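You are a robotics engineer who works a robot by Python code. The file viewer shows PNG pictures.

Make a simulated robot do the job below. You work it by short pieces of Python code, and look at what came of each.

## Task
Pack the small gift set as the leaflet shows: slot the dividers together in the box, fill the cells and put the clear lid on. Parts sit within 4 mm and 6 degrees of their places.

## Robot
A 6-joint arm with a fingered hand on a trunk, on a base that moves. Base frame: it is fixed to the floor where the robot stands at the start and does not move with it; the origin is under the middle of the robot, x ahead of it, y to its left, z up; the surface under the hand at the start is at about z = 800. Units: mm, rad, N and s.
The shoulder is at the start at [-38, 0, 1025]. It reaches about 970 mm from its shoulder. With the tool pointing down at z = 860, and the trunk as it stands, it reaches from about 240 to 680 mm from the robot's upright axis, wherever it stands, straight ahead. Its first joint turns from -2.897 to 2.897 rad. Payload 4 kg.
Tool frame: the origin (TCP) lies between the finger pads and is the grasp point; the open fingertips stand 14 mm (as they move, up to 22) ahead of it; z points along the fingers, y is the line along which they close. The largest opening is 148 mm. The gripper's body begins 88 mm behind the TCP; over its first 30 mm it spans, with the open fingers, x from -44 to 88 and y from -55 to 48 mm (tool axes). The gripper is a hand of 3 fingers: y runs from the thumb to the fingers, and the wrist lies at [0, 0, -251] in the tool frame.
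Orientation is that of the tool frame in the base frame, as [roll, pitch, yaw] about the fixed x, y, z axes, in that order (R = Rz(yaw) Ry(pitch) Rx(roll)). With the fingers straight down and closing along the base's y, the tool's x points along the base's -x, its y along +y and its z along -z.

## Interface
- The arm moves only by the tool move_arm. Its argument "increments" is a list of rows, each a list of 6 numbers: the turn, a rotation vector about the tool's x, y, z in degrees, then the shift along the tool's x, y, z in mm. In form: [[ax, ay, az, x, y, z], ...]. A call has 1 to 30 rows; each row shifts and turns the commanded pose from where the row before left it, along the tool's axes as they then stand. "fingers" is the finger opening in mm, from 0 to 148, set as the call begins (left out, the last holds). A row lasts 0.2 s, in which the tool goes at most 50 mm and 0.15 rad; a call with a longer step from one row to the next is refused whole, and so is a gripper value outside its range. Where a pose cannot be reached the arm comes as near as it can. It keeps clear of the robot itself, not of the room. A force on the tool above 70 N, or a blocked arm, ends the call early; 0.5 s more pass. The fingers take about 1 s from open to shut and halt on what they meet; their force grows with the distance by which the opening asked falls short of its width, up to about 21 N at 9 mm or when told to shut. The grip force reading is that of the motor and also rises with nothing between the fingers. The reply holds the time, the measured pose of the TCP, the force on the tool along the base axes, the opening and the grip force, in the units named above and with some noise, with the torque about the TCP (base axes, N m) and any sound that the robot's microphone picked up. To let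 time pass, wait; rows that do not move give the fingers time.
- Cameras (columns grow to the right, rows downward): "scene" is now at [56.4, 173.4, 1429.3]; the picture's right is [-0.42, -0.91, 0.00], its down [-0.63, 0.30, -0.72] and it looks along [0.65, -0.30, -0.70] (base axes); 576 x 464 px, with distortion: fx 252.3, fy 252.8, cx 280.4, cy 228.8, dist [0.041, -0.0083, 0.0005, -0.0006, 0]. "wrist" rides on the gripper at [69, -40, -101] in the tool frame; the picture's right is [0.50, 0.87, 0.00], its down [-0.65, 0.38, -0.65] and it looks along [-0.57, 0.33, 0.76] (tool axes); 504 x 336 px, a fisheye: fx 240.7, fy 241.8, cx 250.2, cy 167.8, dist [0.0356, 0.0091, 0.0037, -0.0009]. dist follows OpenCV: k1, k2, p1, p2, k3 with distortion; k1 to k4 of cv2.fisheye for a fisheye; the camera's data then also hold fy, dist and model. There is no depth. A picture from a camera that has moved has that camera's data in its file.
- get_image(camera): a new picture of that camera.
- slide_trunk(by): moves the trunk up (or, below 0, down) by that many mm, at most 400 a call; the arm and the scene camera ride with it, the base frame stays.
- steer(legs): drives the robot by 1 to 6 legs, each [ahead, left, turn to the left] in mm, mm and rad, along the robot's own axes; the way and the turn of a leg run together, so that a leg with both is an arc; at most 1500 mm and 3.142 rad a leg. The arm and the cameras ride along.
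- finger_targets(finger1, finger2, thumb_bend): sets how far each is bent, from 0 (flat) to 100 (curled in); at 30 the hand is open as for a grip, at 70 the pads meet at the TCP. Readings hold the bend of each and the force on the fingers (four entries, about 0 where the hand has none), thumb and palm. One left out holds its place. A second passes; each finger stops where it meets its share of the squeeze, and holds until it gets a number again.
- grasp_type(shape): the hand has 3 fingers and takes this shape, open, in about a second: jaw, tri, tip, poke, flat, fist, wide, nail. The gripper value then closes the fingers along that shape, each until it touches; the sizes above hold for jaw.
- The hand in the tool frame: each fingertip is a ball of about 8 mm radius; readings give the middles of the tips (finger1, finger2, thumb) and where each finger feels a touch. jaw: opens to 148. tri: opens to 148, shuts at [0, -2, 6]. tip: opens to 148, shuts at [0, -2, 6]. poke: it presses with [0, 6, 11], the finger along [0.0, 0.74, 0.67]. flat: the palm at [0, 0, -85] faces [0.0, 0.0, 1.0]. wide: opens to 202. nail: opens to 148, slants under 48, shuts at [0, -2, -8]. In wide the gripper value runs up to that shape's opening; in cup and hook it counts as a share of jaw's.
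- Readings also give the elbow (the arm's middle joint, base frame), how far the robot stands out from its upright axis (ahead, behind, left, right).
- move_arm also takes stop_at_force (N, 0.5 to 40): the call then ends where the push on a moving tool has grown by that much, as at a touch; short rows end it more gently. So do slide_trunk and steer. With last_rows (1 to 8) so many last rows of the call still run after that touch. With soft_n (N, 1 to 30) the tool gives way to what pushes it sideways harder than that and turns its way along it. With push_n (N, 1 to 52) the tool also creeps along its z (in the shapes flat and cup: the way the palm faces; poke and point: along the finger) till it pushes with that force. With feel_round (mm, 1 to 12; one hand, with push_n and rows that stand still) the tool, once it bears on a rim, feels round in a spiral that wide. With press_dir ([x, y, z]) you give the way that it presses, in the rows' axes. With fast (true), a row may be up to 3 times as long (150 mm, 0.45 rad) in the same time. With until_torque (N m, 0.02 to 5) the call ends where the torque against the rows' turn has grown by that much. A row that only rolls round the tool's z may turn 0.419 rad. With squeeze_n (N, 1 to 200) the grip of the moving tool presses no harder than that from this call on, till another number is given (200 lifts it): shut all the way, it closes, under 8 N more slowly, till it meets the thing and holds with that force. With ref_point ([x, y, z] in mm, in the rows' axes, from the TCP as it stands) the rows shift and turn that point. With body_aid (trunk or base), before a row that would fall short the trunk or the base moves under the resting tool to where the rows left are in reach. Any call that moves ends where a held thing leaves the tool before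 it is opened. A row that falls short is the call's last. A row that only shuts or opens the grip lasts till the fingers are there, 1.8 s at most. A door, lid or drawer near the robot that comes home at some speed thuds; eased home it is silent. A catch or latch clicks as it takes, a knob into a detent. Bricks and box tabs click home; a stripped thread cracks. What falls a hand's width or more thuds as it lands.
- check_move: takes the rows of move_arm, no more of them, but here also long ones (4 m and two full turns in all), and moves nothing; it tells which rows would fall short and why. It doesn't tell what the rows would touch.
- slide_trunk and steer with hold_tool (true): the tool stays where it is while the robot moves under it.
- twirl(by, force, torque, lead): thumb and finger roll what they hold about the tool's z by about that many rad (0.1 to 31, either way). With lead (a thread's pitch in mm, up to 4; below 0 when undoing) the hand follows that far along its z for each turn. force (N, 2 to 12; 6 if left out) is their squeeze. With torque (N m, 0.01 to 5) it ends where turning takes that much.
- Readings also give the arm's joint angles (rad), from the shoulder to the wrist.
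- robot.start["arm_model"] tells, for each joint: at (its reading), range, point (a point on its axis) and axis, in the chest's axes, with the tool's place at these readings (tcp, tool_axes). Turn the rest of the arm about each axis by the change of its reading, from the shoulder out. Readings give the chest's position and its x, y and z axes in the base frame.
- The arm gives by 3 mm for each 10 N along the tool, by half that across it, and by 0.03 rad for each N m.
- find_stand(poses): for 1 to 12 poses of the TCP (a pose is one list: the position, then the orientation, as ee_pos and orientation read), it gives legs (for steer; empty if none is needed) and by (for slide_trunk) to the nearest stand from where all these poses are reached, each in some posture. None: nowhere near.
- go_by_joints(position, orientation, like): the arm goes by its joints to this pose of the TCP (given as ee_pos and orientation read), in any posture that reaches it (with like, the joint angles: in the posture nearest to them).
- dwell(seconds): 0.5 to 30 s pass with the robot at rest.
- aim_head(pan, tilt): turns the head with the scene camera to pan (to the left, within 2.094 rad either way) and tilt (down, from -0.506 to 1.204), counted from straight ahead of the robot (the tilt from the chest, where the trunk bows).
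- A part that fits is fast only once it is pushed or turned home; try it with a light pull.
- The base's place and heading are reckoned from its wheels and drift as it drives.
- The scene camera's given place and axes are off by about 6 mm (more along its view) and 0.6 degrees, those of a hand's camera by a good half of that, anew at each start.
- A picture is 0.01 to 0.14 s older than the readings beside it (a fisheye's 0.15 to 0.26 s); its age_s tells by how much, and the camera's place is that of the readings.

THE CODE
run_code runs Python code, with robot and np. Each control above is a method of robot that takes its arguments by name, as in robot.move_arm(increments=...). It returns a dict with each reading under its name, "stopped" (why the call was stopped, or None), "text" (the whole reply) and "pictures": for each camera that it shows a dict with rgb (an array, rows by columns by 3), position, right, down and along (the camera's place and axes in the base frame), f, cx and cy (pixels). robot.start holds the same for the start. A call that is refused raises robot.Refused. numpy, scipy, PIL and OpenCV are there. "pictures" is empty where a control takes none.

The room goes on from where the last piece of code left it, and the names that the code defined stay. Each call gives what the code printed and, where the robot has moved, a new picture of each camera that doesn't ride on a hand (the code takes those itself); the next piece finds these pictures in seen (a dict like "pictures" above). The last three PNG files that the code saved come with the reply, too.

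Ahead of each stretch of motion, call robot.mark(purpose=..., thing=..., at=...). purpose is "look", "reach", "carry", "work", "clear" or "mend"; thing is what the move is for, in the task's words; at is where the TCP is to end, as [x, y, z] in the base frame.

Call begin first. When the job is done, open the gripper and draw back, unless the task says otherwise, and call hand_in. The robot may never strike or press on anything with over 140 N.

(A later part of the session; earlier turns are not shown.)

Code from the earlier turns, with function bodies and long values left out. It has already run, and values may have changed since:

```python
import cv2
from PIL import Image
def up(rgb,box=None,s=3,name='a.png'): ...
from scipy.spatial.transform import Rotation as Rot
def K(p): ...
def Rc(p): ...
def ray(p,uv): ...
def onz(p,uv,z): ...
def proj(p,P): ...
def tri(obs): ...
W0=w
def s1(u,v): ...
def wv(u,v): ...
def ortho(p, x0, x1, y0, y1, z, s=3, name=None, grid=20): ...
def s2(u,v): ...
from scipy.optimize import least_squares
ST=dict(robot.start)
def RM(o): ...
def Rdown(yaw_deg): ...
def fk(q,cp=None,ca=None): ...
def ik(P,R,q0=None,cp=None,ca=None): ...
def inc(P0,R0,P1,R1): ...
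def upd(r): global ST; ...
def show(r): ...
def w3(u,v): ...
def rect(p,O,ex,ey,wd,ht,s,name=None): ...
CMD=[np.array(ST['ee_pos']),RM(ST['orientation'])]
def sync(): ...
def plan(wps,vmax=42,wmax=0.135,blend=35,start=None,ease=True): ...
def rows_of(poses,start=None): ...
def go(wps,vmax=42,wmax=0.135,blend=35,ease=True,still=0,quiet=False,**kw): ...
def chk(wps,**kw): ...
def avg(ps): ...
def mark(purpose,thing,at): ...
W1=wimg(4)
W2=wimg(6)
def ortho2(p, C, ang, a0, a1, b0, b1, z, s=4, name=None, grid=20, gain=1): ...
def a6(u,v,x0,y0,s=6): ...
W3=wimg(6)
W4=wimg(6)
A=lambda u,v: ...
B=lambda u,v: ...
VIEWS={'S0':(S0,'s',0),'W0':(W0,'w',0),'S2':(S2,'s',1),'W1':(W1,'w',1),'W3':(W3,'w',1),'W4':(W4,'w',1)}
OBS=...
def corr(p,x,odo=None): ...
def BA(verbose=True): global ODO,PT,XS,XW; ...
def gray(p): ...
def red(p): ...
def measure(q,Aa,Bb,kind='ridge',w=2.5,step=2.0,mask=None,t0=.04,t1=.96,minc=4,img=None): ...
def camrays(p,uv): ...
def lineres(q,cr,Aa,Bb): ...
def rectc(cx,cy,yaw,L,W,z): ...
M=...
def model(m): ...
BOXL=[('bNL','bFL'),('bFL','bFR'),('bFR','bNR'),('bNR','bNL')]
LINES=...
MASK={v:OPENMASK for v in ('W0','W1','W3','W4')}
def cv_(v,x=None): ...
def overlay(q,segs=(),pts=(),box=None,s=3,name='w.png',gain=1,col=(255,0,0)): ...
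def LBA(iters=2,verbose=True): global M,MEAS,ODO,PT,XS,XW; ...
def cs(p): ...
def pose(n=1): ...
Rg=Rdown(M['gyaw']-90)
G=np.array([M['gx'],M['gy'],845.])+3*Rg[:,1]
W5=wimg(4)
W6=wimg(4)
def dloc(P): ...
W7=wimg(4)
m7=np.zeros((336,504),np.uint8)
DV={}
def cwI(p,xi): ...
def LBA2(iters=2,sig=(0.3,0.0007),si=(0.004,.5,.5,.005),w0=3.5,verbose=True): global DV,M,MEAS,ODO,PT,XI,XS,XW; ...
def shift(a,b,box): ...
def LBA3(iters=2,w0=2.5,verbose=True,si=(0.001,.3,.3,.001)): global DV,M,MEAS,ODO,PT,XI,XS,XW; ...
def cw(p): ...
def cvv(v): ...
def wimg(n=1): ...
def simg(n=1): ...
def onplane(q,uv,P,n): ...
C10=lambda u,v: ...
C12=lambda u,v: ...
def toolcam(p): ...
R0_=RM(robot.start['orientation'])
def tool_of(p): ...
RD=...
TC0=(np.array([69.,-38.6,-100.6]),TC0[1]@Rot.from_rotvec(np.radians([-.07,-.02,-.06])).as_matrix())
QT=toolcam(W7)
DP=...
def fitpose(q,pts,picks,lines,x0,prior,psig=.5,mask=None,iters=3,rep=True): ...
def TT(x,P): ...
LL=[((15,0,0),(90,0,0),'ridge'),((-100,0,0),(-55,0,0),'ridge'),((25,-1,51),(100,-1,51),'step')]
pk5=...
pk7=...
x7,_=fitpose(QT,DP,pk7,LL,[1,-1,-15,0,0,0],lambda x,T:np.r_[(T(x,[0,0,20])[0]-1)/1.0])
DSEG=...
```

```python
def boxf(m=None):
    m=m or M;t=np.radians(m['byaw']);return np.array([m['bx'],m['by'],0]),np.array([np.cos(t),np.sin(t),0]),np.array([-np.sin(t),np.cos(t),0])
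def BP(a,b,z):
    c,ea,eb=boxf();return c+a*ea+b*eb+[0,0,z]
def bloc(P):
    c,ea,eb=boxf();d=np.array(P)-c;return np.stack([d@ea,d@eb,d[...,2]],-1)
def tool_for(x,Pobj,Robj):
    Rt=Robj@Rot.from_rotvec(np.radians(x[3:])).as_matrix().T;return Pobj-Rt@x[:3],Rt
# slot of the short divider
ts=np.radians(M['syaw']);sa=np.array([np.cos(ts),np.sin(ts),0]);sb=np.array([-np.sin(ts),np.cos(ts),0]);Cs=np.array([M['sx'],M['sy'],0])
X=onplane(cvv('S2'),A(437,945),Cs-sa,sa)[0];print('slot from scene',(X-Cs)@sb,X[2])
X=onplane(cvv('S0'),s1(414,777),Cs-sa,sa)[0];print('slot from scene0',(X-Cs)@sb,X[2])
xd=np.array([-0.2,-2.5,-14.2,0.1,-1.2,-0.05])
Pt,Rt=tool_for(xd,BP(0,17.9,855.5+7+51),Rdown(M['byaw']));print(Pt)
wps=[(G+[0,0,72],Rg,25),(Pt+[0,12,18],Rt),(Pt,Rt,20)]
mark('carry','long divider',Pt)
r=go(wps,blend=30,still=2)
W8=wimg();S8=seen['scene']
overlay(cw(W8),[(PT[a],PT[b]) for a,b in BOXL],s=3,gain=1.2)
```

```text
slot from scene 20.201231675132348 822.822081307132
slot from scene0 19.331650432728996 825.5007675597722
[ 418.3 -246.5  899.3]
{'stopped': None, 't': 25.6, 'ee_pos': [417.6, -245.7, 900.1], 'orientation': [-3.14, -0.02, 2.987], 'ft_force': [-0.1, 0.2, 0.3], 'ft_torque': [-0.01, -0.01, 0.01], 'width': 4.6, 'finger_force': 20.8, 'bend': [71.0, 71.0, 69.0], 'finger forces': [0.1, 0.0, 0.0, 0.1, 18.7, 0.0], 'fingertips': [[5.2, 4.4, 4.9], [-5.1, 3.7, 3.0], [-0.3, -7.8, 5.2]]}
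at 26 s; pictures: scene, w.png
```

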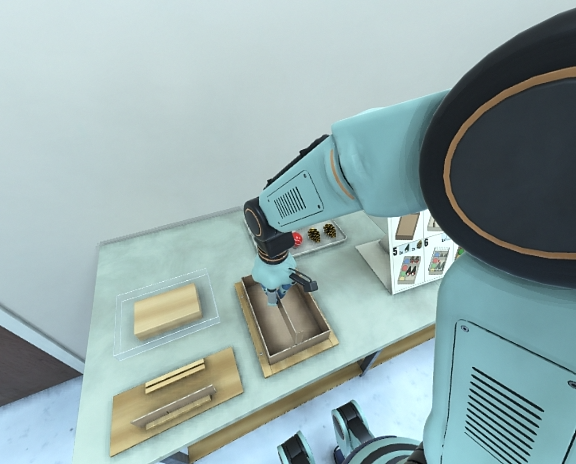

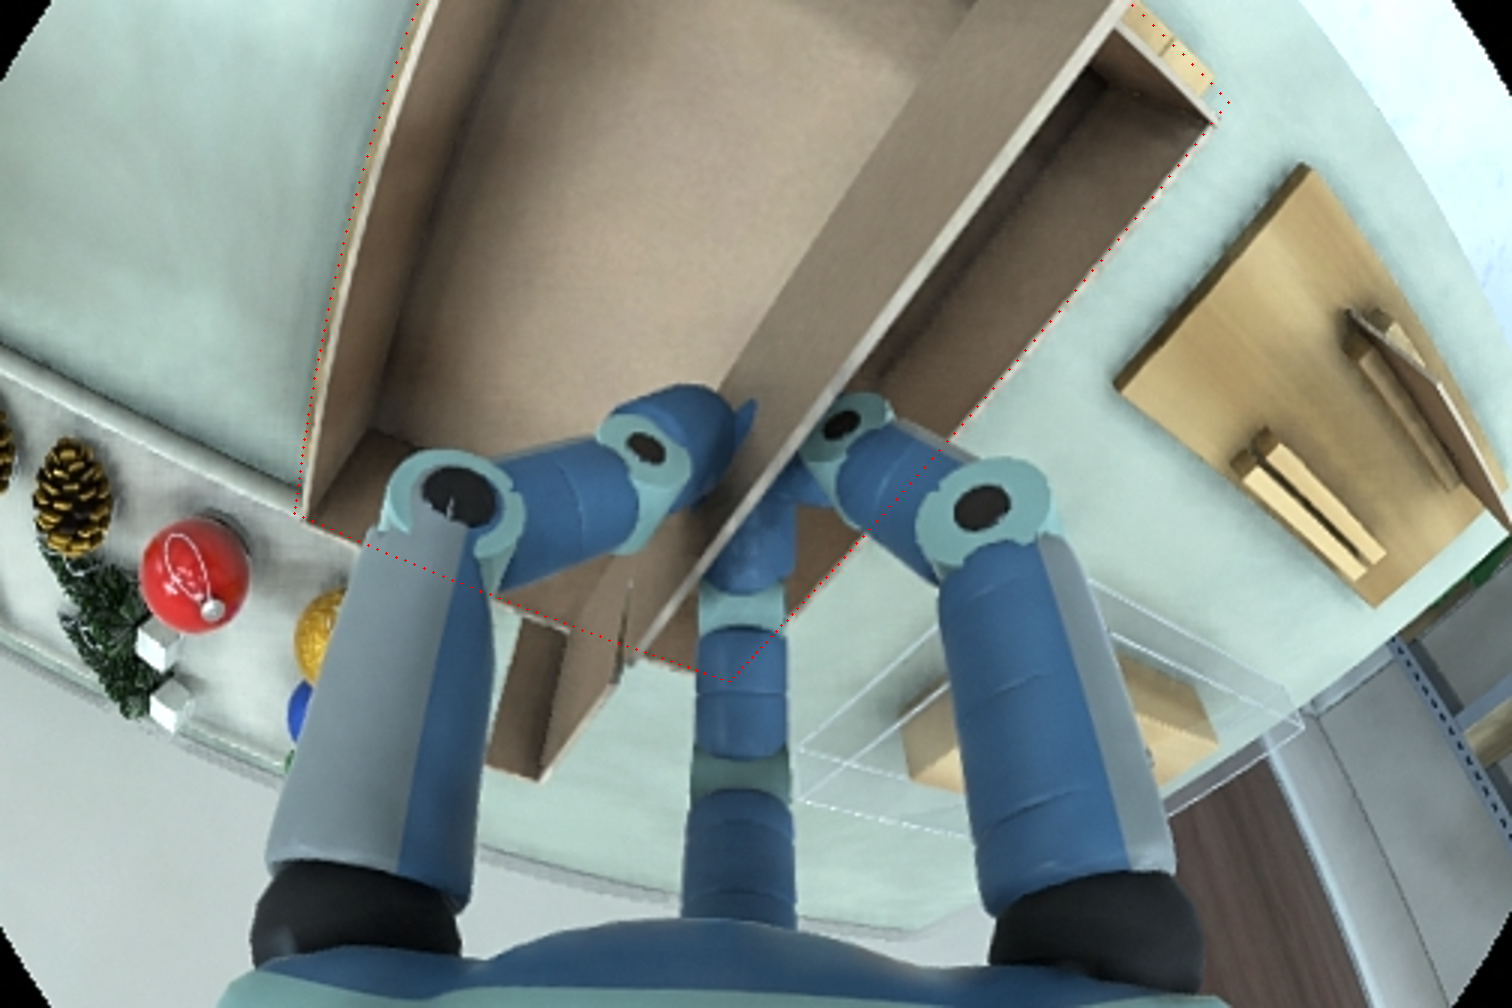

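```python
VIEWS['W8']=(W8,'w',1);MASK['W8']=m7.copy();cv2.fillPoly(MASK['W8'],[(np.array([(480,610),(640,560),(640,700),(540,800),(470,780)])/3).astype(np.int32)],1)
OBS['W8']={k:w3(*v) for k,v in dict(bNL=(1215,121),bFR=(303,517),red=(194,575),rackNR=(1307,165),lidNR=(800,801),lidNRb=(800,750),blkNR=(908,779)).items()}
# first the pose of the box within this one picture
q8=cw(W8)
def boxlines(L,W): 
    c=dict(NL=(-L/2,W/2,0),NR=(-L/2,-W/2,0),FR=(L/2,-W/2,0),FL=(L/2,W/2,0));return c,[(c[a[1:]],c[b[1:]],'ridge') for a,b in BOXL]
for L,W in ((216.5,149.3),(215,148),(214,147)):
    bc,bl=boxlines(L,W)
    xb,_=fitpose(q8,bc,{'NL':w3(1215,121),'FR':w3(303,517)},bl,[M['bx'],M['by'],M['bz'],0,0,M['byaw']],lambda x,T:np.r_[x[3]/.15,x[4]/.15],psig=1.5,mask=MASK['W8'],iters=4)
overlay(q8,[(TT(xb,a),TT(xb,b)) for a,b,_ in bl],box=(80,0,430,280),s=4,gain=1.2)
```

```text
pose [420.92, -265.2, 853.18, -0.11, -0.26, -8.72] sd [0.17, 0.13, 0.11, 0.16, 0.15, 0.09]
{'NL': [-0.4, 0.3], 'FR': [-0.2, 2.3]}
[(66, np.float64(-0.0), np.float64(0.15)), (10, np.float64(-0.09), np.float64(0.08)), (88, np.float64(0.02), np.float64(0.33)), (20, np.float64(0.01), np.float64(0.08))]
pose [420.38, -265.33, 854.34, -0.09, -0.22, -8.77] sd [0.17, 0.12, 0.11, 0.15, 0.14, 0.09]
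{'NL': [-0.3, 0.3], 'FR': [-0.2, 2.3]}
[(66, np.float64(-0.0), np.float64(0.13)), (9, np.float64(-0.1), np.float64(0.08)), (88, np.float64(0.05), np.float64(0.31)), (20, np.float64(-0.06), np.float64(0.1))]
pose [420.07, -265.48, 855.19, -0.05, -0.16, -8.81] sd [0.16, 0.12, 0.11, 0.14, 0.13, 0.09]
{'NL': [-0.3, 0.4], 'FR': [-0.2, 2.2]}
[(66, np.float64(-0.01), np.float64(0.13)), (9, np.float64(-0.11), np.float64(0.09)), (88, np.float64(0.04), np.float64(0.3)), (20, np.float64(-0.02), np.float64(0.08))]
at 26 s; pictures: w.png
```

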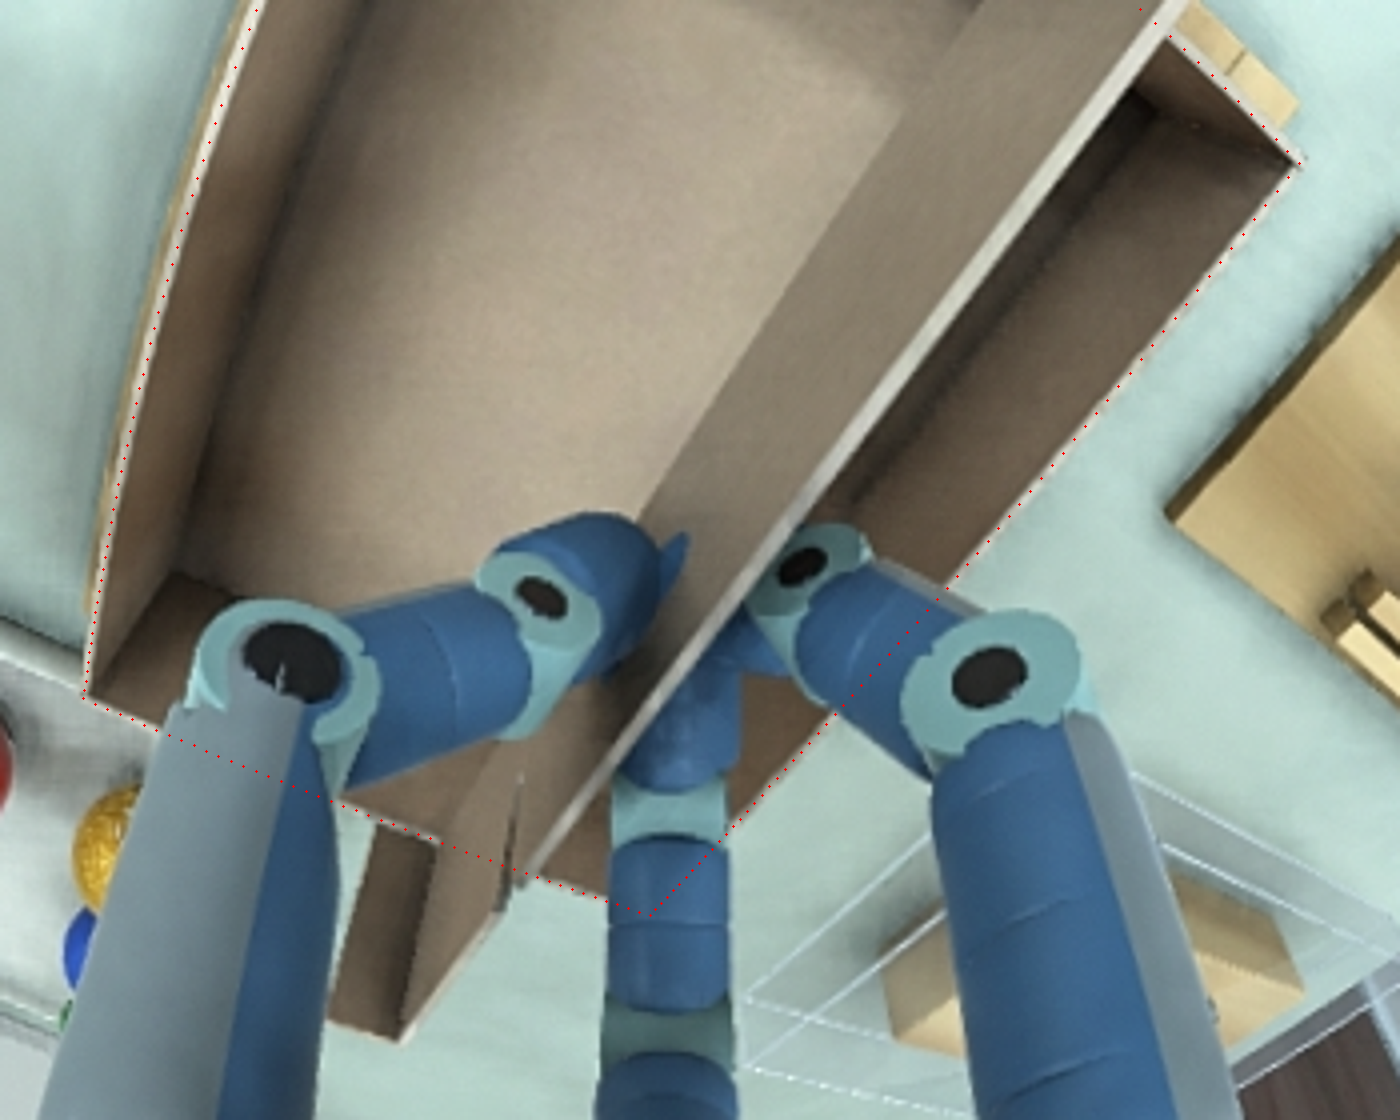

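```python
src=None
DV['W8']=np.zeros(6);LINES['W8']=BOXL+[('lidNR','lidNL'),('lidNRb','lidNLb'),('lidFR','lidNR'),('lidFRb','lidNRb')]
# start W8 at the single-picture fit
DV['W8'][:3]=Rc(q8).T@(np.array([M['bx'],M['by'],M['bz']])-np.array([420.92,-265.2,853.18]))
code=open('/dev/null').read()
SIGP=[0.7]
def LBA4(**kw):
    import types
    c=LBA3.__code__;c2=c.replace(co_consts=tuple(0.7**2 if (isinstance(k,float) and abs(k-.2**2)<1e-9) else (0.8**2 if isinstance(k,float) and abs(k-.25)<1e-9 else k) for k in c.co_consts))
    types.FunctionType(c2,globals(),'L',LBA3.__defaults__)(**kw)
LBA4()
up(S8['rgb'],(255,290,335,370),12,'s1.png')
```

```text
S0 rms 0.46 {'bNR': [1.1, -0.4], 'bFL': [-0.1, -1.2], 'blkNR': [-0.1, -1.2]}
W0 rms 0.77 {'bNL': [1.5, 1.5], 'bFR': [-1.9, 0.2], 'bFL': [-0.3, 1.2]}
S2 rms 0.39 {'blkNR': [-0.2, -1.3], 'bFR': [0.0, -1.1]}
W1 rms 0.34 {'bFL': [0.0, 1.0]}
W3 rms 0.83 {'bNL': [-1.4, -0.7], 'bFR': [-0.1, 1.6], 'bNR': [-1.8, 0.6], 'lidNR': [-0.2, -1.1], 'lidNRb': [-1.3, 0.9], 'lidFRb': [-1.5, 1.3], 'blkNR': [0.2, 1.6]}
W4 rms 0.59 {'bNL': [-1.0, -0.3], 'bNR': [-2.8, -0.2], 'lidFR': [-1.2, 0.3]}
W5 rms 0.79 {'longR': [-0.6, -1.3], 'lidNR': [-1.8, 0.0], 'lidNRb': [-1.3, 1.0]}
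W7 rms 0.36 {}
W6 rms 0.54 {'lidNLb': [0.1, -1.1]}
W8 rms 41.55 {'bFR': [-0.2, 2.2], 'lidNR': [81.3, -66.5], 'lidNRb': [73.9, -68.4], 'blkNR': [43.7, -32.9]}
    S0 bFL bFR 12 -0.11 0.58
    S0 longL longR 24 -0.39 0.1
cost 760.7191659210206
wrist [ 2.3 -2.8 -2.4] [-0.22, -0.11, 0.08] sd [0.8 1.7 1.8] [0.08, 0.11, 0.11] XI [0.0011, 0.1661, 0.0378, 0.0019]
scene [-1.9  5.  -4. ] [-0.27, -0.22, -0.03] odo [-1.897, 2.777, 0.007, 0.055]
{'S0': ([-0.7, -0.1, 0.1], [0.0, 0.01, 0.01]), 'W0': ([0.7, 0.1, -0.1], [-0.01, -0.01, -0.01]), 'S2': ([0.6, 0.1, -0.2], [-0.0, -0.01, -0.01]), 'W1': ([0.1, 0.8, 0.1], [-0.04, 0.01, 0.01]), 'W3': ([-1.7, -2.8, -0.1], [-0.17, -0.02, -0.04]), 'W4': ([-0.1, -2.0, 0.0], [-0.08, 0.01, -0.06]), 'W5': ([0.4, -0.3, 1.7], [0.13, -0.1, -0.13]), 'W7': ([0.7, 0.3, -1.5], [0.1, 0.05, 0.05]), 'W6': ([0.1, 0.2, -0.9], [0.0, 0.0, -0.02]), 'W8': ([-0.9, -0.3, 1.3], [0.0, 0.01, 0.04])}
{'bx': (416.49, 0.7), 'by': (-264.11, 0.7), 'byaw': (-9.04, 0.1), 'bL': (217.41, 0.6), 'bW': (149.56, 0.4), 'bz': (853.88, 2.4), 'lx': (567.65, 0.7), 'ly': (-14.94, 0.7), 'lyaw': (-9.18, 0.1), 'lL': (158.37, 0.5), 'lW': (226.23, 0.7), 'lz': (841.84, 2.4), 'lzb': (813.02, 2.4), 'gx': (408.96, 0.8), 'gy': (10.02, 0.9), 'gyaw': (-9.01, 0.1), 'gL': (212.21, 1.1), 'gz': (856.11, 2.4), 'sx': (347.6, 0.9), 'sy': (19.32, 1.0), 'syaw': (-9.24, 0.2), 'sL': (144.91, 1.1)}
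{'blkFR': [597.6, -94.1, 840.0], 'blkNR': [514.4, -81.8, 838.4], 'blue': [679.1, -364.5, 825.7], 'gold': [609.6, -352.6, 826.4], 'green': [749.3, -376.8, 824.3], 'jFL': [558.8, -192.1, 806.2], 'jNL': [306.0, -150.9, 807.4], 'jNR': [275.8, -336.4, 808.5], 'rackNR': [306.6, -99.5, 803.0], 'red': [596.7, -427.0, 826.5], 'sc1': [351.4, -166.2, 810.8], 'sc2': [508.5, -191.2, 810.9]}
at 26 s; pictures: s1.png
```

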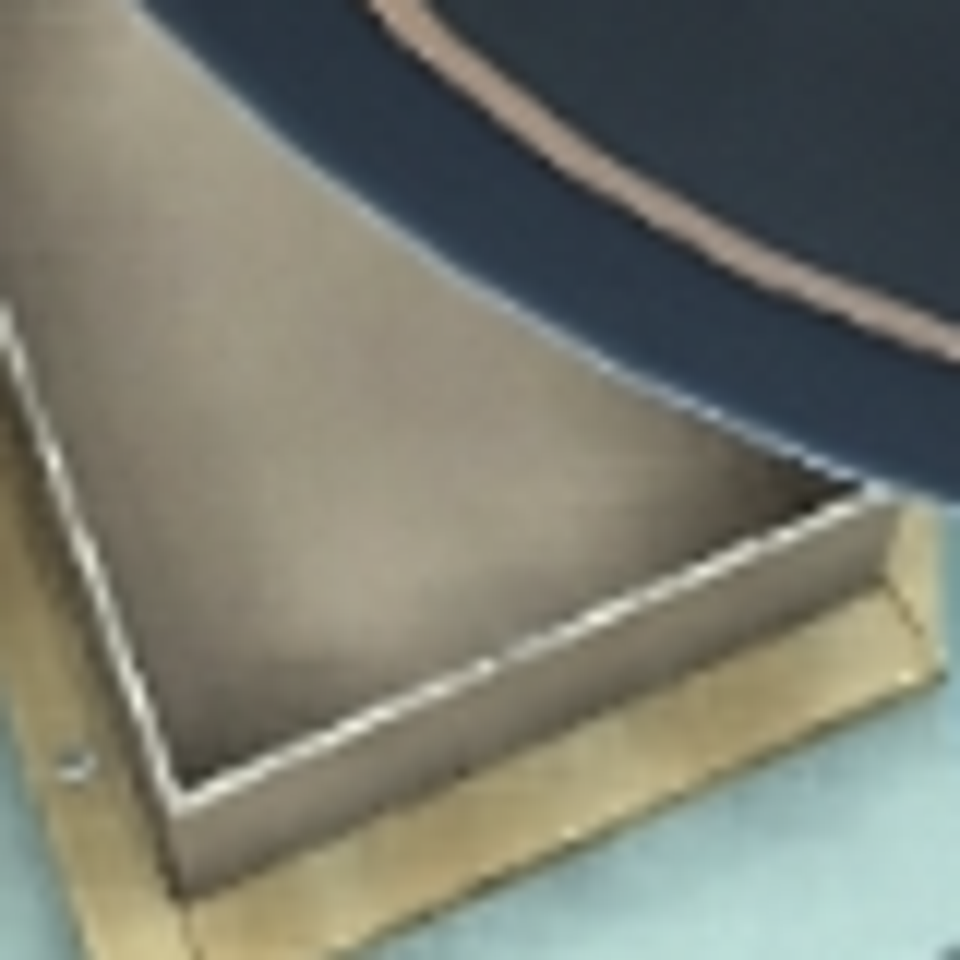

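```python
o=OBS['W8'];o['lidFR']=o.pop('lidNR');o['lidFRb']=o.pop('lidNRb');o['blkFR']=o.pop('blkNR')
LINES['W8']=BOXL+[('lidFR','lidNR'),('lidFRb','lidNRb'),('lidFL','lidFR')]
LBA4()
S8=simg()
up(S8['rgb'],(255,290,335,370),12,'s1.png')
QT=toolcam(W8)
x8,_=fitpose(QT,DP,pk7,LL,x7,lambda x,T:np.r_[(T(x,[0,0,20])[0]-0)/3.0])
```

```text
S0 rms 0.44 {'bNR': [1.1, -0.4], 'bFL': [-0.1, -1.2]}
W0 rms 0.76 {'bNL': [1.4, 1.4], 'bFR': [-1.8, 0.2], 'bFL': [-0.3, 1.2]}
S2 rms 0.36 {'bFR': [0.0, -1.2]}
W1 rms 0.38 {'bFL': [0.1, 1.2]}
W3 rms 0.78 {'bNL': [-1.4, -0.7], 'bFR': [-0.1, 1.7], 'bNR': [-1.8, 0.6], 'lidNR': [0.0, -1.4], 'lidNRb': [-1.1, 0.6], 'lidFRb': [-1.4, 1.2], 'blkFR': [-1.3, 0.1]}
W4 rms 0.6 {'bNR': [-2.7, -0.1], 'bFL': [-0.3, 1.0], 'lidFR': [-1.2, 0.4]}
W5 rms 0.75 {'longR': [-0.6, -1.2], 'lidNR': [-1.7, -0.0], 'lidNRb': [-1.3, 1.0]}
W7 rms 0.36 {}
W6 rms 0.57 {'lidNLb': [0.2, -1.0]}
W8 rms 0.71 {'bFR': [-0.2, 2.2], 'lidFRb': [-1.1, -0.4]}
    S0 bFL bFR 12 -0.12 0.57
    S0 longL longR 24 -0.38 0.1
cost 150.86795784867203
wrist [ 2.5 -2.9 -2.3] [-0.14, -0.16, 0.06] sd [0.8 1.7 1.8] [0.08, 0.11, 0.11] XI [0.0012, 0.1507, 0.1082, 0.0018]
scene [-1.9  4.1 -3.9] [-0.37, -0.19, 0.01] odo [-1.776, 3.195, 0.007, 0.207]
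{'S0': ([-0.7, -0.1, 0.2], [0.0, 0.01, 0.01]), 'W0': ([0.6, 0.1, -0.1], [-0.01, -0.01, -0.01]), 'S2': ([0.6, 0.1, -0.2], [-0.0, -0.01, -0.01]), 'W1': ([0.1, 1.0, 0.2], [-0.05, 0.01, 0.01]), 'W3': ([-1.8, -3.1, -0.1], [-0.18, -0.02, -0.02]), 'W4': ([-0.0, -2.0, 0.2], [-0.09, 0.0, -0.02]), 'W5': ([0.3, -0.2, 1.7], [0.12, -0.09, -0.08]), 'W7': ([0.7, 0.3, -1.3], [0.08, 0.04, 0.08]), 'W6': ([0.0, 0.2, -0.8], [-0.01, 0.01, -0.01]), 'W8': ([-1.0, -0.3, 1.0], [0.02, 0.0, 0.02])}
{'bx': (416.22, 0.7), 'by': (-264.24, 0.7), 'byaw': (-9.05, 0.1), 'bL': (217.42, 0.6), 'bW': (149.55, 0.4), 'bz': (853.28, 2.4), 'lx': (567.57, 0.7), 'ly': (-14.81, 0.7), 'lyaw': (-9.28, 0.1), 'lL': (158.12, 0.5), 'lW': (226.15, 0.7), 'lz': (841.5, 2.4), 'lzb': (812.65, 2.4), 'gx': (408.95, 0.8), 'gy': (10.22, 0.9), 'gyaw': (-9.08, 0.2), 'gL': (212.27, 1.1), 'gz': (855.93, 2.4), 'sx': (347.59, 0.9), 'sy': (19.56, 1.0), 'syaw': (-9.27, 0.2), 'sL': (145.0, 1.1)}
{'blkFR': [598.8, -94.8, 837.9], 'blkNR': [513.1, -80.7, 838.7], 'blue': [678.9, -364.9, 824.8], 'gold': [609.4, -352.9, 825.5], 'green': [749.1, -377.1, 823.3], 'jFL': [558.7, -192.2, 805.5], 'jNL': [305.7, -150.9, 806.8], 'jNR': [275.4, -336.5, 807.9], 'rackNR': [306.3, -99.6, 802.2], 'red': [596.5, -427.2, 825.7], 'sc1': [351.1, -166.2, 810.2], 'sc2': [508.4, -191.3, 810.2]}
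pose [0.99, -0.99, -12.7, 1.06, -0.83, 0.46] sd [1.25, 0.45, 1.06, 0.25, 0.3, 0.13]
{'end': [-0.5, -0.1], 'farlip': [0.4, -0.2], 'nearlip': [-0.0, 0.1], 'flaptop': [-0.0, 0.2], 'pb': [-0.4, -0.9], 'fb': [0.1, -1.4], 'sb': [-1.0, 0.5]}
[(90, np.float64(0.11), np.float64(0.21)), (18, np.float64(-0.23), np.float64(0.21)), (46, np.float64(-0.02), np.float64(0.27))]
at 26 s; pictures: s1.png
```

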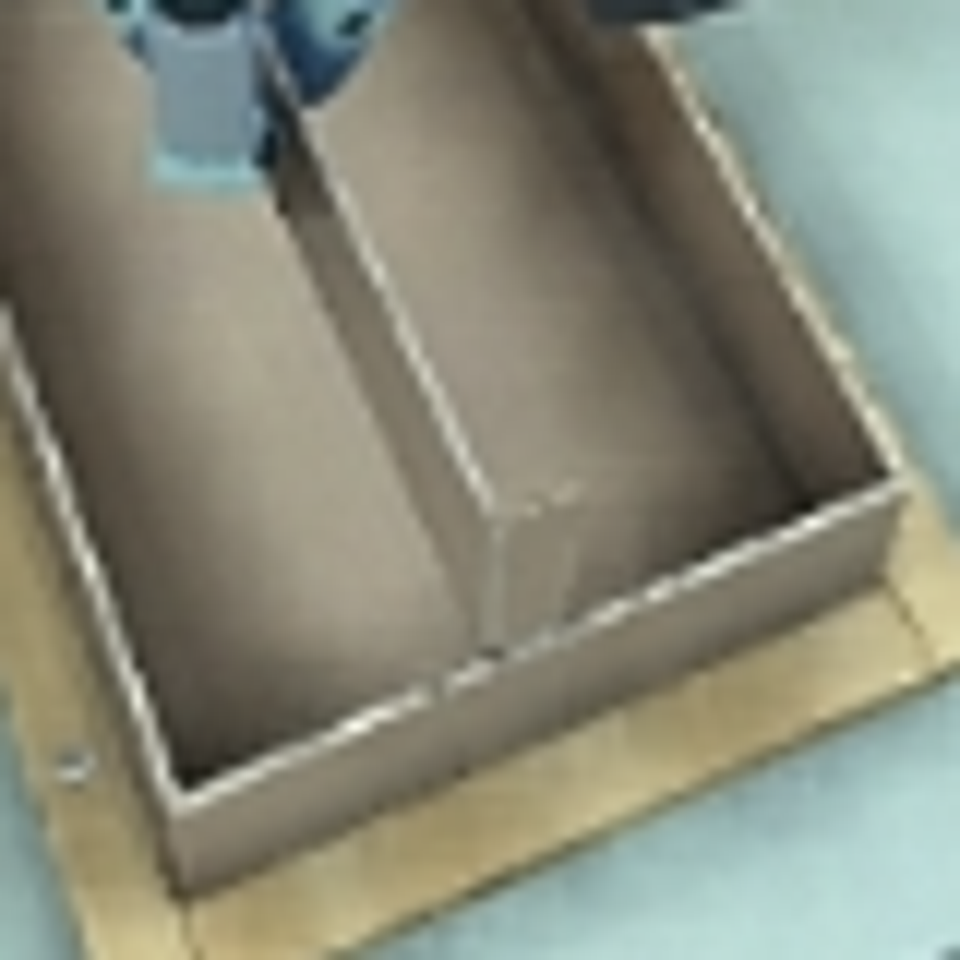

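```python
def cam2tool(q):
    # pose of the (calibrated) tool frame for a corrected wrist camera q
    R=Rc(q)@Rc(QT).T;return q['position']-R@QT['position'],R
def sc(D,s): return {k:tuple(np.array(v)*s) for k,v in D.items()}
DP2=sc(DP,211.5/210)
LL2=[(tuple(np.array(a)*211.5/210),tuple(np.array(b)*211.5/210),k) for a,b,k in LL]
x8,_=fitpose(QT,DP2,pk7,LL2,x7,lambda x,T:np.r_[(T(x,[0,0,20])[0]-0.5)/1.5])
Pw,Rw=cam2tool(cvv('W8'));print('tool',Pw,bloc(Pw))
for k,v in dict(fartop=(-105.7,0,0),farbot=(-105.7,0,51.4),neartop=(105.7,0,0),nearbot=(105.7,0,51.4)).items(): print(k,bloc(Pw+Rw@TT(x8,v)))
# scene: box refit in this picture, then the divider's near end
qs=cs(S8);bc,bl=boxlines(M['bL'],M['bW'])
xs,_=fitpose(qs,bc,{},[bl[0],bl[2],bl[3]],[M['bx'],M['by'],M['bz'],0,0,M['byaw']],lambda x,T:np.r_[x[3]/.05,x[4]/.05,(x[2]-M['bz'])/.2],iters=4)
off=xs[:3]-[M['bx'],M['by'],M['bz']];print('off',off)
ztop=(Pw+Rw@TT(x8,(105.7,0,0)))[2]
print('near top by scene',bloc(onz(qs,a6(497,517,255,290,12),ztop)[0]-off),'flap',bloc(onz(qs,a6(578,487,255,290,12),ztop)[0]-off))
uv=measure(qs,BP(-100,18,ztop),BP(-25,18,ztop),w=3);print(bloc(onz(qs,uv,ztop)-off))
```

```text
pose [0.7, -0.8, -12.26, 1.03, -0.81, 0.45] sd [1.0, 0.37, 0.88, 0.22, 0.29, 0.12]
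{'end': [-0.5, -0.1], 'farlip': [0.4, -0.2], 'nearlip': [-0.0, 0.1], 'flaptop': [-0.0, 0.2], 'pb': [-0.3, -0.9], 'fb': [0.1, -1.4], 'sb': [-1.0, 0.5]}
[(90, np.float64(0.1), np.float64(0.21)), (18, np.float64(-0.2), np.float64(0.21)), (46, np.float64(-0.04), np.float64(0.27))]
tool [ 417.4 -247.1  899.2] [ -1.5  17.1 899.2]
fartop [103.7  15.8 910.8]
farbot [103.4  14.8 859.4]
neartop [-107.7   16.9  912.1]
nearbot [-108.    15.9  860.7]
pose [415.39, -263.97, 853.29, -0.0, 0.0, -8.86] sd [0.34, 0.27, 0.2, 0.05, 0.05, 0.21]
[(43, np.float64(-0.08), np.float64(0.09)), (31, np.float64(-0.09), np.float64(0.43)), (34, np.float64(-0.0), np.float64(0.1))]
off [-0.8  0.3  0. ]
near top by scene [-106.6   13.1  912.1] flap [-107.4   -2.   912.1]
[[-96.   13.9 912.1]
 [-91.9  14.1 912.1]
 [-87.7  14.  912.1]
 [-83.5  14.  912.1]
 [-79.2  14.  912.1]
 [-74.8  14.2 912.1]
 [-70.5  13.9 912.1]
 [-66.   13.9 912.1]
 [-61.5  14.1 912.1]
 [-57.   14.3 912.1]
 [-52.4  14.3 912.1]
 [-47.8  14.1 912.1]
 [-43.1  14.  912.1]
 [-38.3  14.  912.1]
 [-33.5  14.  912.1]
 [-28.7  14.  912.1]]
at 26 s; pictures: none, as the robot has not moved
```

```python
ts=np.radians(M['syaw']);sa=np.array([np.cos(ts),np.sin(ts),0]);sb=np.array([-np.sin(ts),np.cos(ts),0]);Cs=np.array([M['sx'],M['sy'],0])
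ims=[]
for v,o in (('W4',1),('W7',1),('W6',1),('S2',-1),('S0',-1)):
    im=rect(cvv(v),Cs+o*sa+80*sb+[0,0,M['gz']],-sb,np.array([0,0,-1.]),165,58,5)
    im=cv2.convertScaleAbs(np.ascontiguousarray(im),alpha=2.0 if v[0]=='W' else 1.3)
    for b in range(-70,81,10):
        c=int((80-b+10)*5);cv2.line(im,(c,0),(c,10),(255,0,0),1);cv2.putText(im,str(b),(c-10,22),0,.4,(255,0,0),1)
    ims.append(im)
Image.fromarray(np.vstack(ims)).save('o1.png')
```

```text
at 26 s; pictures: o1.png
```

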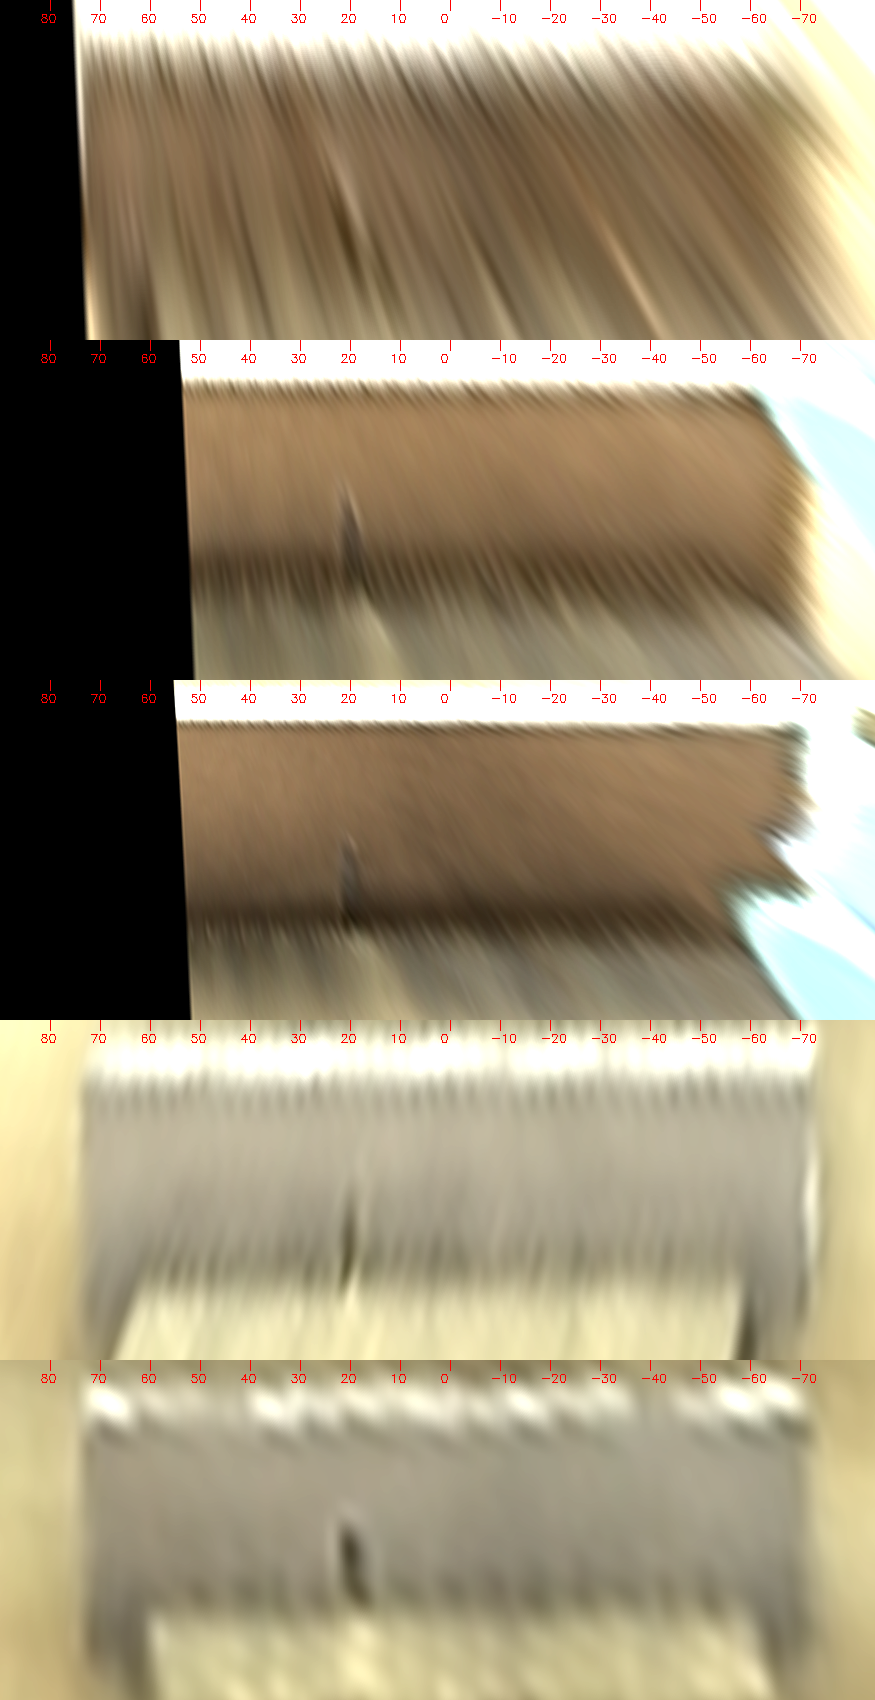

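```python
c_,ea,eb=boxf()
d=2.2*ea+3.6*eb
R1=Rot.from_euler('z',.15,degrees=True).as_matrix()@CMD[1]
P1=CMD[0]+d+[0,0,-1.5]
mark('carry','long divider',P1+[0,0,-58])
r=go([(P1,R1,3),(P1+[0,0,-12],R1,3),(P1+[0,0,-50],R1,5),(P1+[0,0,-64],R1,2)],blend=0,ease=False,stop_at_force=2.5)
print(r['text'])
W9=wimg();up(W9['rgb'],None,3,'w.png')
```

```text
{'stopped': "stopped in row 9: the force on the tool changed by as much as was asked; the commanded pose now lies on the row's line, as far along as the tool got", 't': 28.0, 'ee_pos': [419.1, -242.7, 877.2], 'orientation': [-3.138, -0.022, 2.984], 'ft_force': [1.7, -0.3, 0.7], 'ft_torque': [0.01, 0.07, -0.03], 'width': 4.6, 'finger_force': 21.1, 'bend': [71.0, 71.0, 69.0], 'finger forces': [0.0, 0.0, 0.0, 0.0, 19.3, 0.1], 'fingertips': [[4.8, 4.1, 4.7], [-6.6, 4.3, 2.9], [-0.3, -7.8, 5.2]]}
t: 28.0
ee_pos: [419.1, -242.7, 877.2]
orientation: [-3.138, -0.022, 2.984]
ft_force: [1.7, -0.3, 0.7]
ft_torque: [0.01, 0.07, -0.03]
width: 4.6
finger_force: 21.1
shape: jaw
bend: [71.0, 71.0, 69.0]
finger forces: [0.0, 0.0, 0.0, 0.0, 19.3, 0.1]
fingertips: [[4.8, 4.1, 4.7], [-6.6, 4.3, 2.9], [-0.3, -7.8, 5.2]]
touch: [-, -, [-1.3, -3.1, 5.2]]
joint angles: [-0.162, 0.12, 0.0, 2.149, -0.044, 0.709, -1.34]
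elbow: [177.6, -260.4, 1372.3]
joints allow a turn about the tool's z of: [4.363, -1.571]
trunk travel left (down, up): [-175.0, 142.0]
robot x, y, heading: [69.2, -261.0, -0.118]
stands out: [409.0, 313.0, 359.0, 260.0]
chest position: [-1.2, -252.2, 1030.1]
chest axes: [[0.9752, -0.117, -0.1877], [0.1192, 0.9929, 0.0], [0.1863, -0.0224, 0.9822]]
head pan, tilt: [-0.438, 0.77]
stops so far: 1
stopped in row 9: the force on the tool changed by as much as was asked; the commanded pose now lies on the row's line, as far along as the tool got
t: 28.0
ee_pos: [419.1, -242.7, 877.2]
orientation: [-3.138, -0.022, 2.984]
ft_force: [1.7, -0.3, 0.7]
ft_torque: [0.01, 0.07, -0.03]
width: 4.6
finger_force: 21.1
shape: jaw
bend: [71.0, 71.0, 69.0]
finger forces: [0.0, 0.0, 0.0, 0.0, 19.3, 0.1]
fingertips: [[4.8, 4.1, 4.7], [-6.6, 4.3, 2.9], [-0.3, -7.8, 5.2]]
touch: [-, -, [-1.3, -3.1, 5.2]]
joint angles: [-0.162, 0.12, 0.0, 2.149, -0.044, 0.709, -1.34]
elbow: [177.6, -260.4, 1372.3]
joints allow a turn about the tool's z of: [4.363, -1.571]
trunk travel left (down, up): [-175.0, 142.0]
robot x, y, heading: [69.2, -261.0, -0.118]
stands out: [409.0, 313.0, 359.0, 260.0]
chest position: [-1.2, -252.2, 1030.1]
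chest axes: [[0.9752, -0.117, -0.1877], [0.1192, 0.9929, 0.0], [0.1863, -0.0224, 0.9822]]
head pan, tilt: [-0.438, 0.77]
stops so far: 1
stopped in row 9: the force on the tool changed by as much as was asked; the commanded pose now lies on the row's line, as far along as the tool got
at 28 s; pictures: scene, w.png
```

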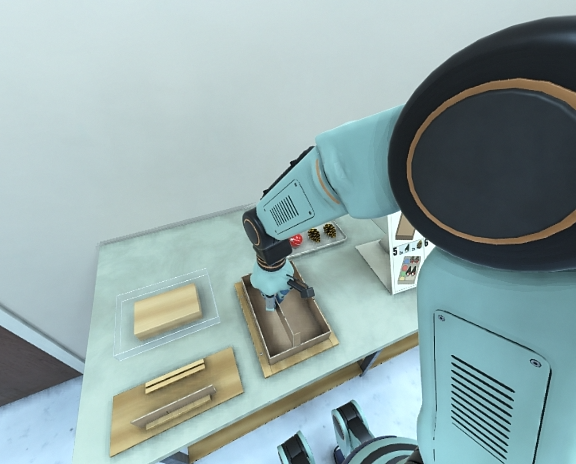

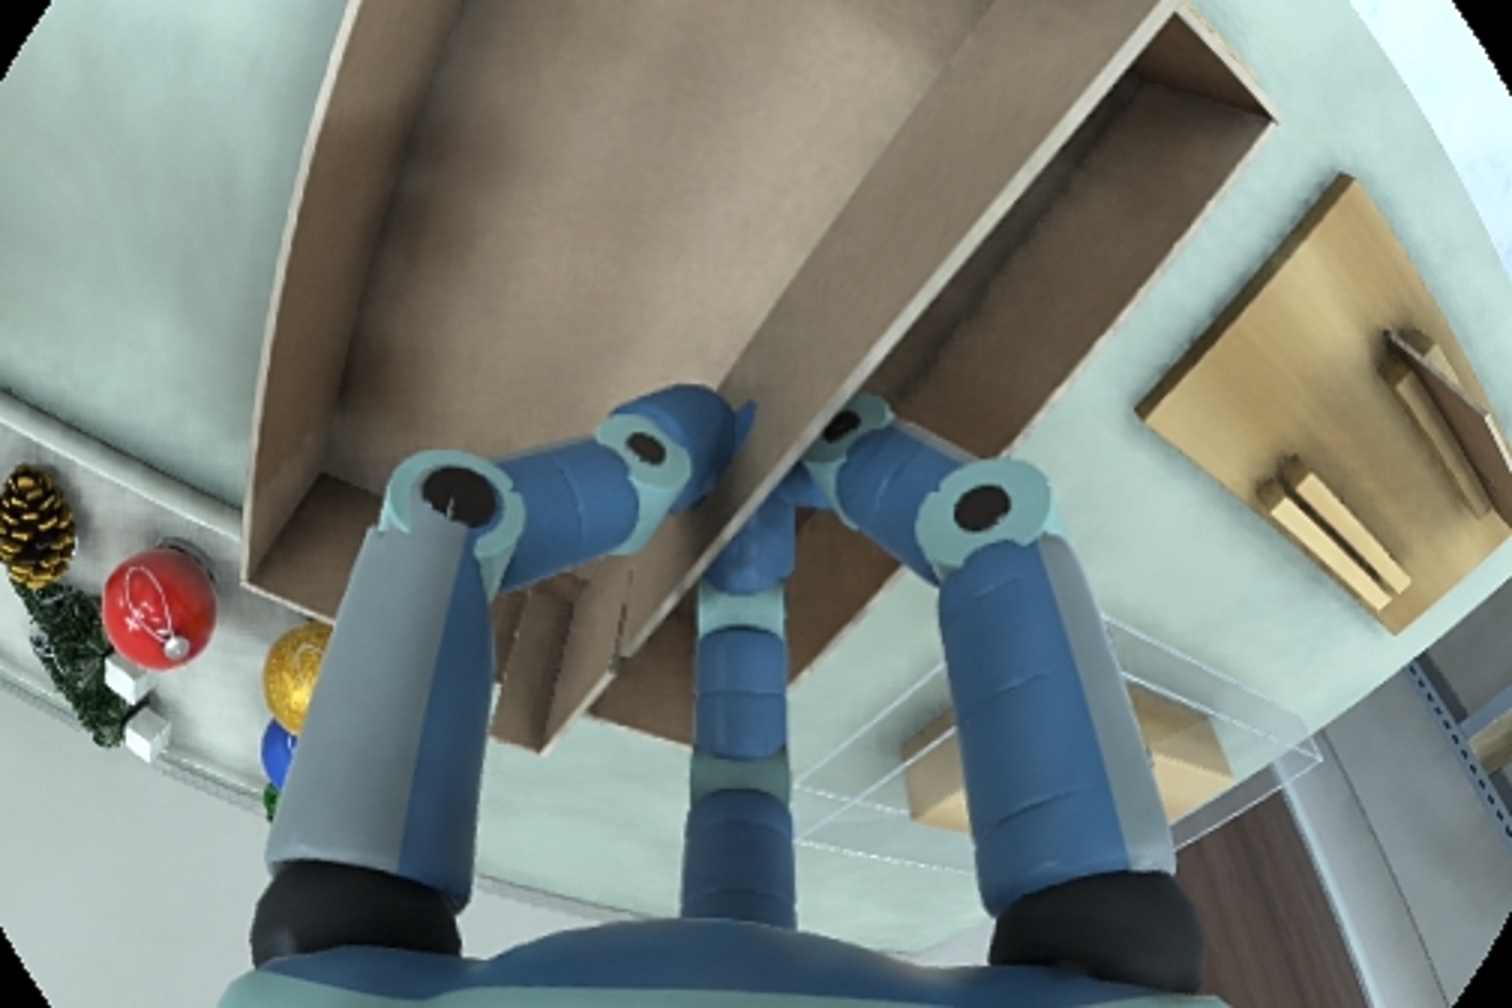

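```python
S9=simg();up(S9['rgb'],(255,290,335,370),12,'s1.png')
up(W9['rgb'],(150,170,250,275),10,'w2.png')
print(CMD[0],P1)
```

```text
[ 419.1 -242.7  877.2] [ 421.1 -243.3  897.8]
at 28 s; pictures: s1.png, w2.png
```

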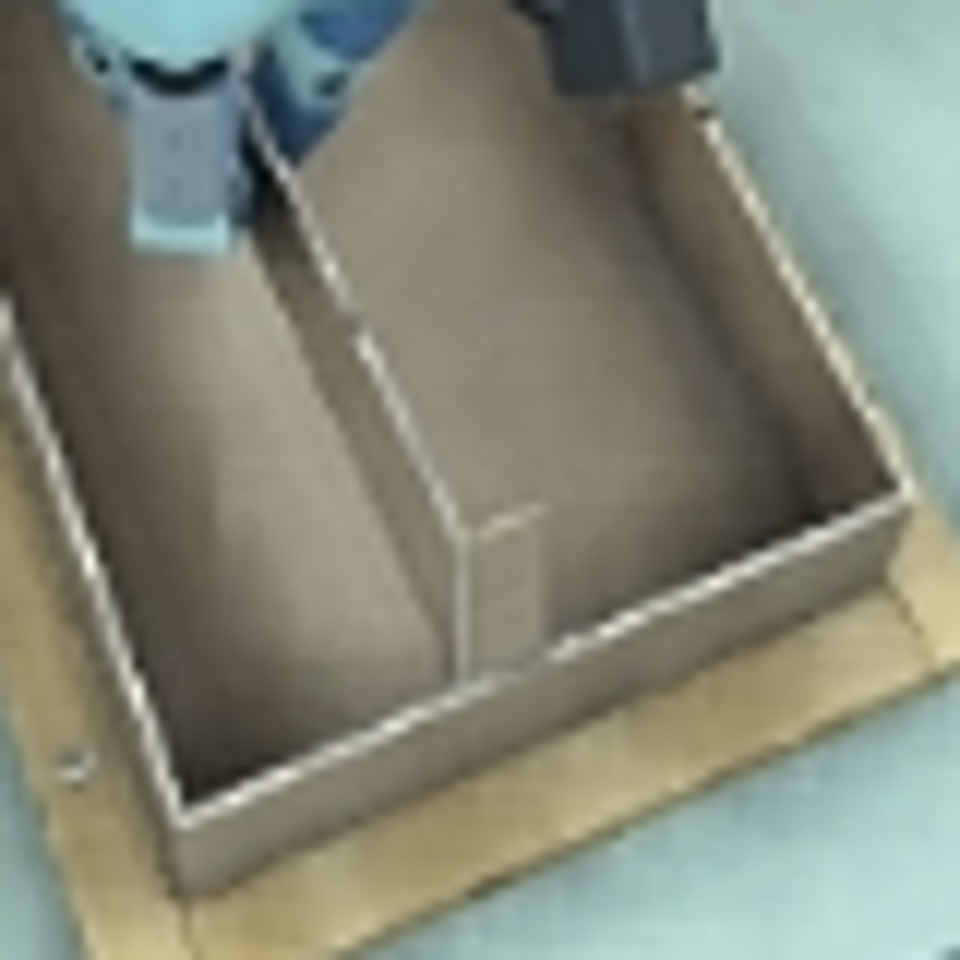

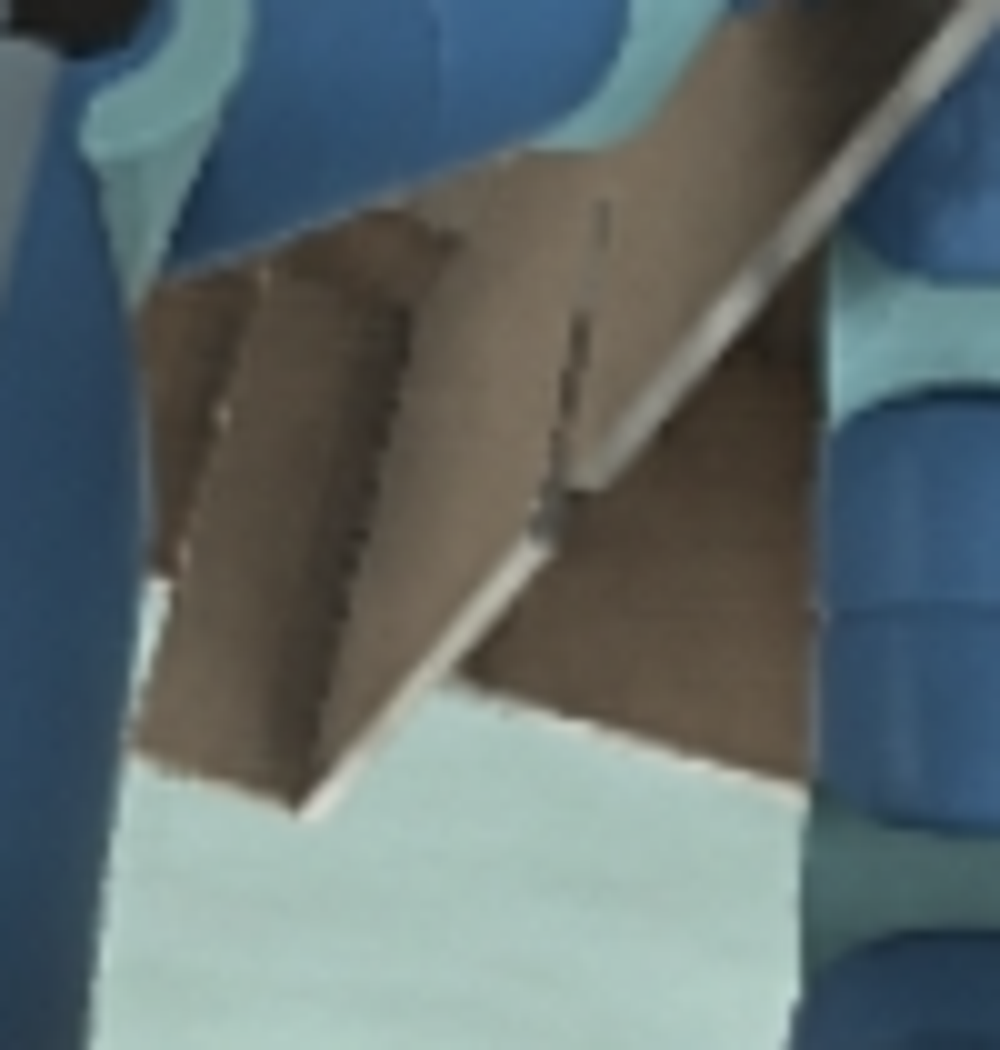

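```python
pk9={k:C10(*v) for k,v in dict(end=(305,820),farlip=(541,542),nearlip=(595,485),flaptop=(132,755),pb=(412,310),fb=(266,272),sb=(604,203)).items()}
QT=toolcam(W9)
x9,_=fitpose(QT,DP2,pk9,LL2,x8+[0,0,0,0,5,0],lambda x,T:np.r_[(T(x,[0,0,17])[0]-0.5)/3],iters=4)
q9=cw(W9);m9=m7.copy();cv2.fillPoly(m9,[(np.array([(480,560),(640,560),(900,380),(1200,0),(1100,0),(640,700),(540,770),(470,760)])/3).astype(np.int32)],1)
xb9,_=fitpose(q9,bc,{'NL':w3(1277,122),'FR':w3(245,585)},bl,[M['bx'],M['by'],M['bz'],0,0,M['byaw']],lambda x,T:np.r_[x[3]/5,x[4]/5],psig=1.,mask=m9,iters=5)
Pw,Rw=cam2tool(q9)
for k,v in dict(fartop=(-105.7,0,0),farbot=(-105.7,0,51.4),neartop=(105.7,0,0),nearbot=(105.7,0,51.4)).items(): print(k,bloc(Pw+Rw@TT(x9,v)))
for k in bc: print(k,bloc(TT(xb9,bc[k])))
overlay(q9,[(TT(xb9,a),TT(xb9,b)) for a,b,_ in bl]+[(Pw+Rw@TT(x9,a),Pw+Rw@TT(x9,b)) for a,b in DSEG],box=(60,0,440,280),s=3.6,gain=1.2)
ims=[np.array(Image.fromarray(p_['rgb']).crop((228,255,348,385)).resize((720,780),Image.BICUBIC)) for p_ in (S8,S9)];Image.fromarray(np.hstack(ims)).save('s1.png')
```

```text
pose [-1.22, -0.71, -12.74, 1.3, 4.57, 0.56] sd [1.16, 0.43, 1.02, 0.26, 0.27, 0.12]
{'end': [0.4, -0.3], 'farlip': [0.1, -0.1], 'nearlip': [-0.6, 0.1], 'flaptop': [-0.1, 0.4], 'pb': [-0.4, -0.4], 'fb': [-0.2, -1.9], 'sb': [-0.5, -0.0]}
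[(92, np.float64(0.1), np.float64(0.14)), (16, np.float64(-0.15), np.float64(0.18)), (53, np.float64(-0.09), np.float64(0.24))]
pose [414.47, -263.46, 856.86, -0.51, -2.56, -9.31] sd [0.23, 0.32, 0.1, 0.46, 0.22, 0.11]
{'NL': [-0.3, -1.2], 'FR': [-0.7, -0.3]}
[(70, np.float64(0.0), np.float64(0.11)), (16, np.float64(0.0), np.float64(0.07)), (98, np.float64(0.08), np.float64(0.31)), (22, np.float64(0.0), np.float64(0.1))]
fartop [108.3  19.6 877.7]
farbot [103.1  18.3 826.5]
neartop [-102.    21.9  899.2]
nearbot [-107.2   20.7  848. ]
NL [-110.1   75.8  851.5]
NR [-110.8  -73.8  852.3]
FR [106.4 -74.8 862.2]
FL [107.1  74.8 861.4]
at 28 s; pictures: w.png, s1.png
```

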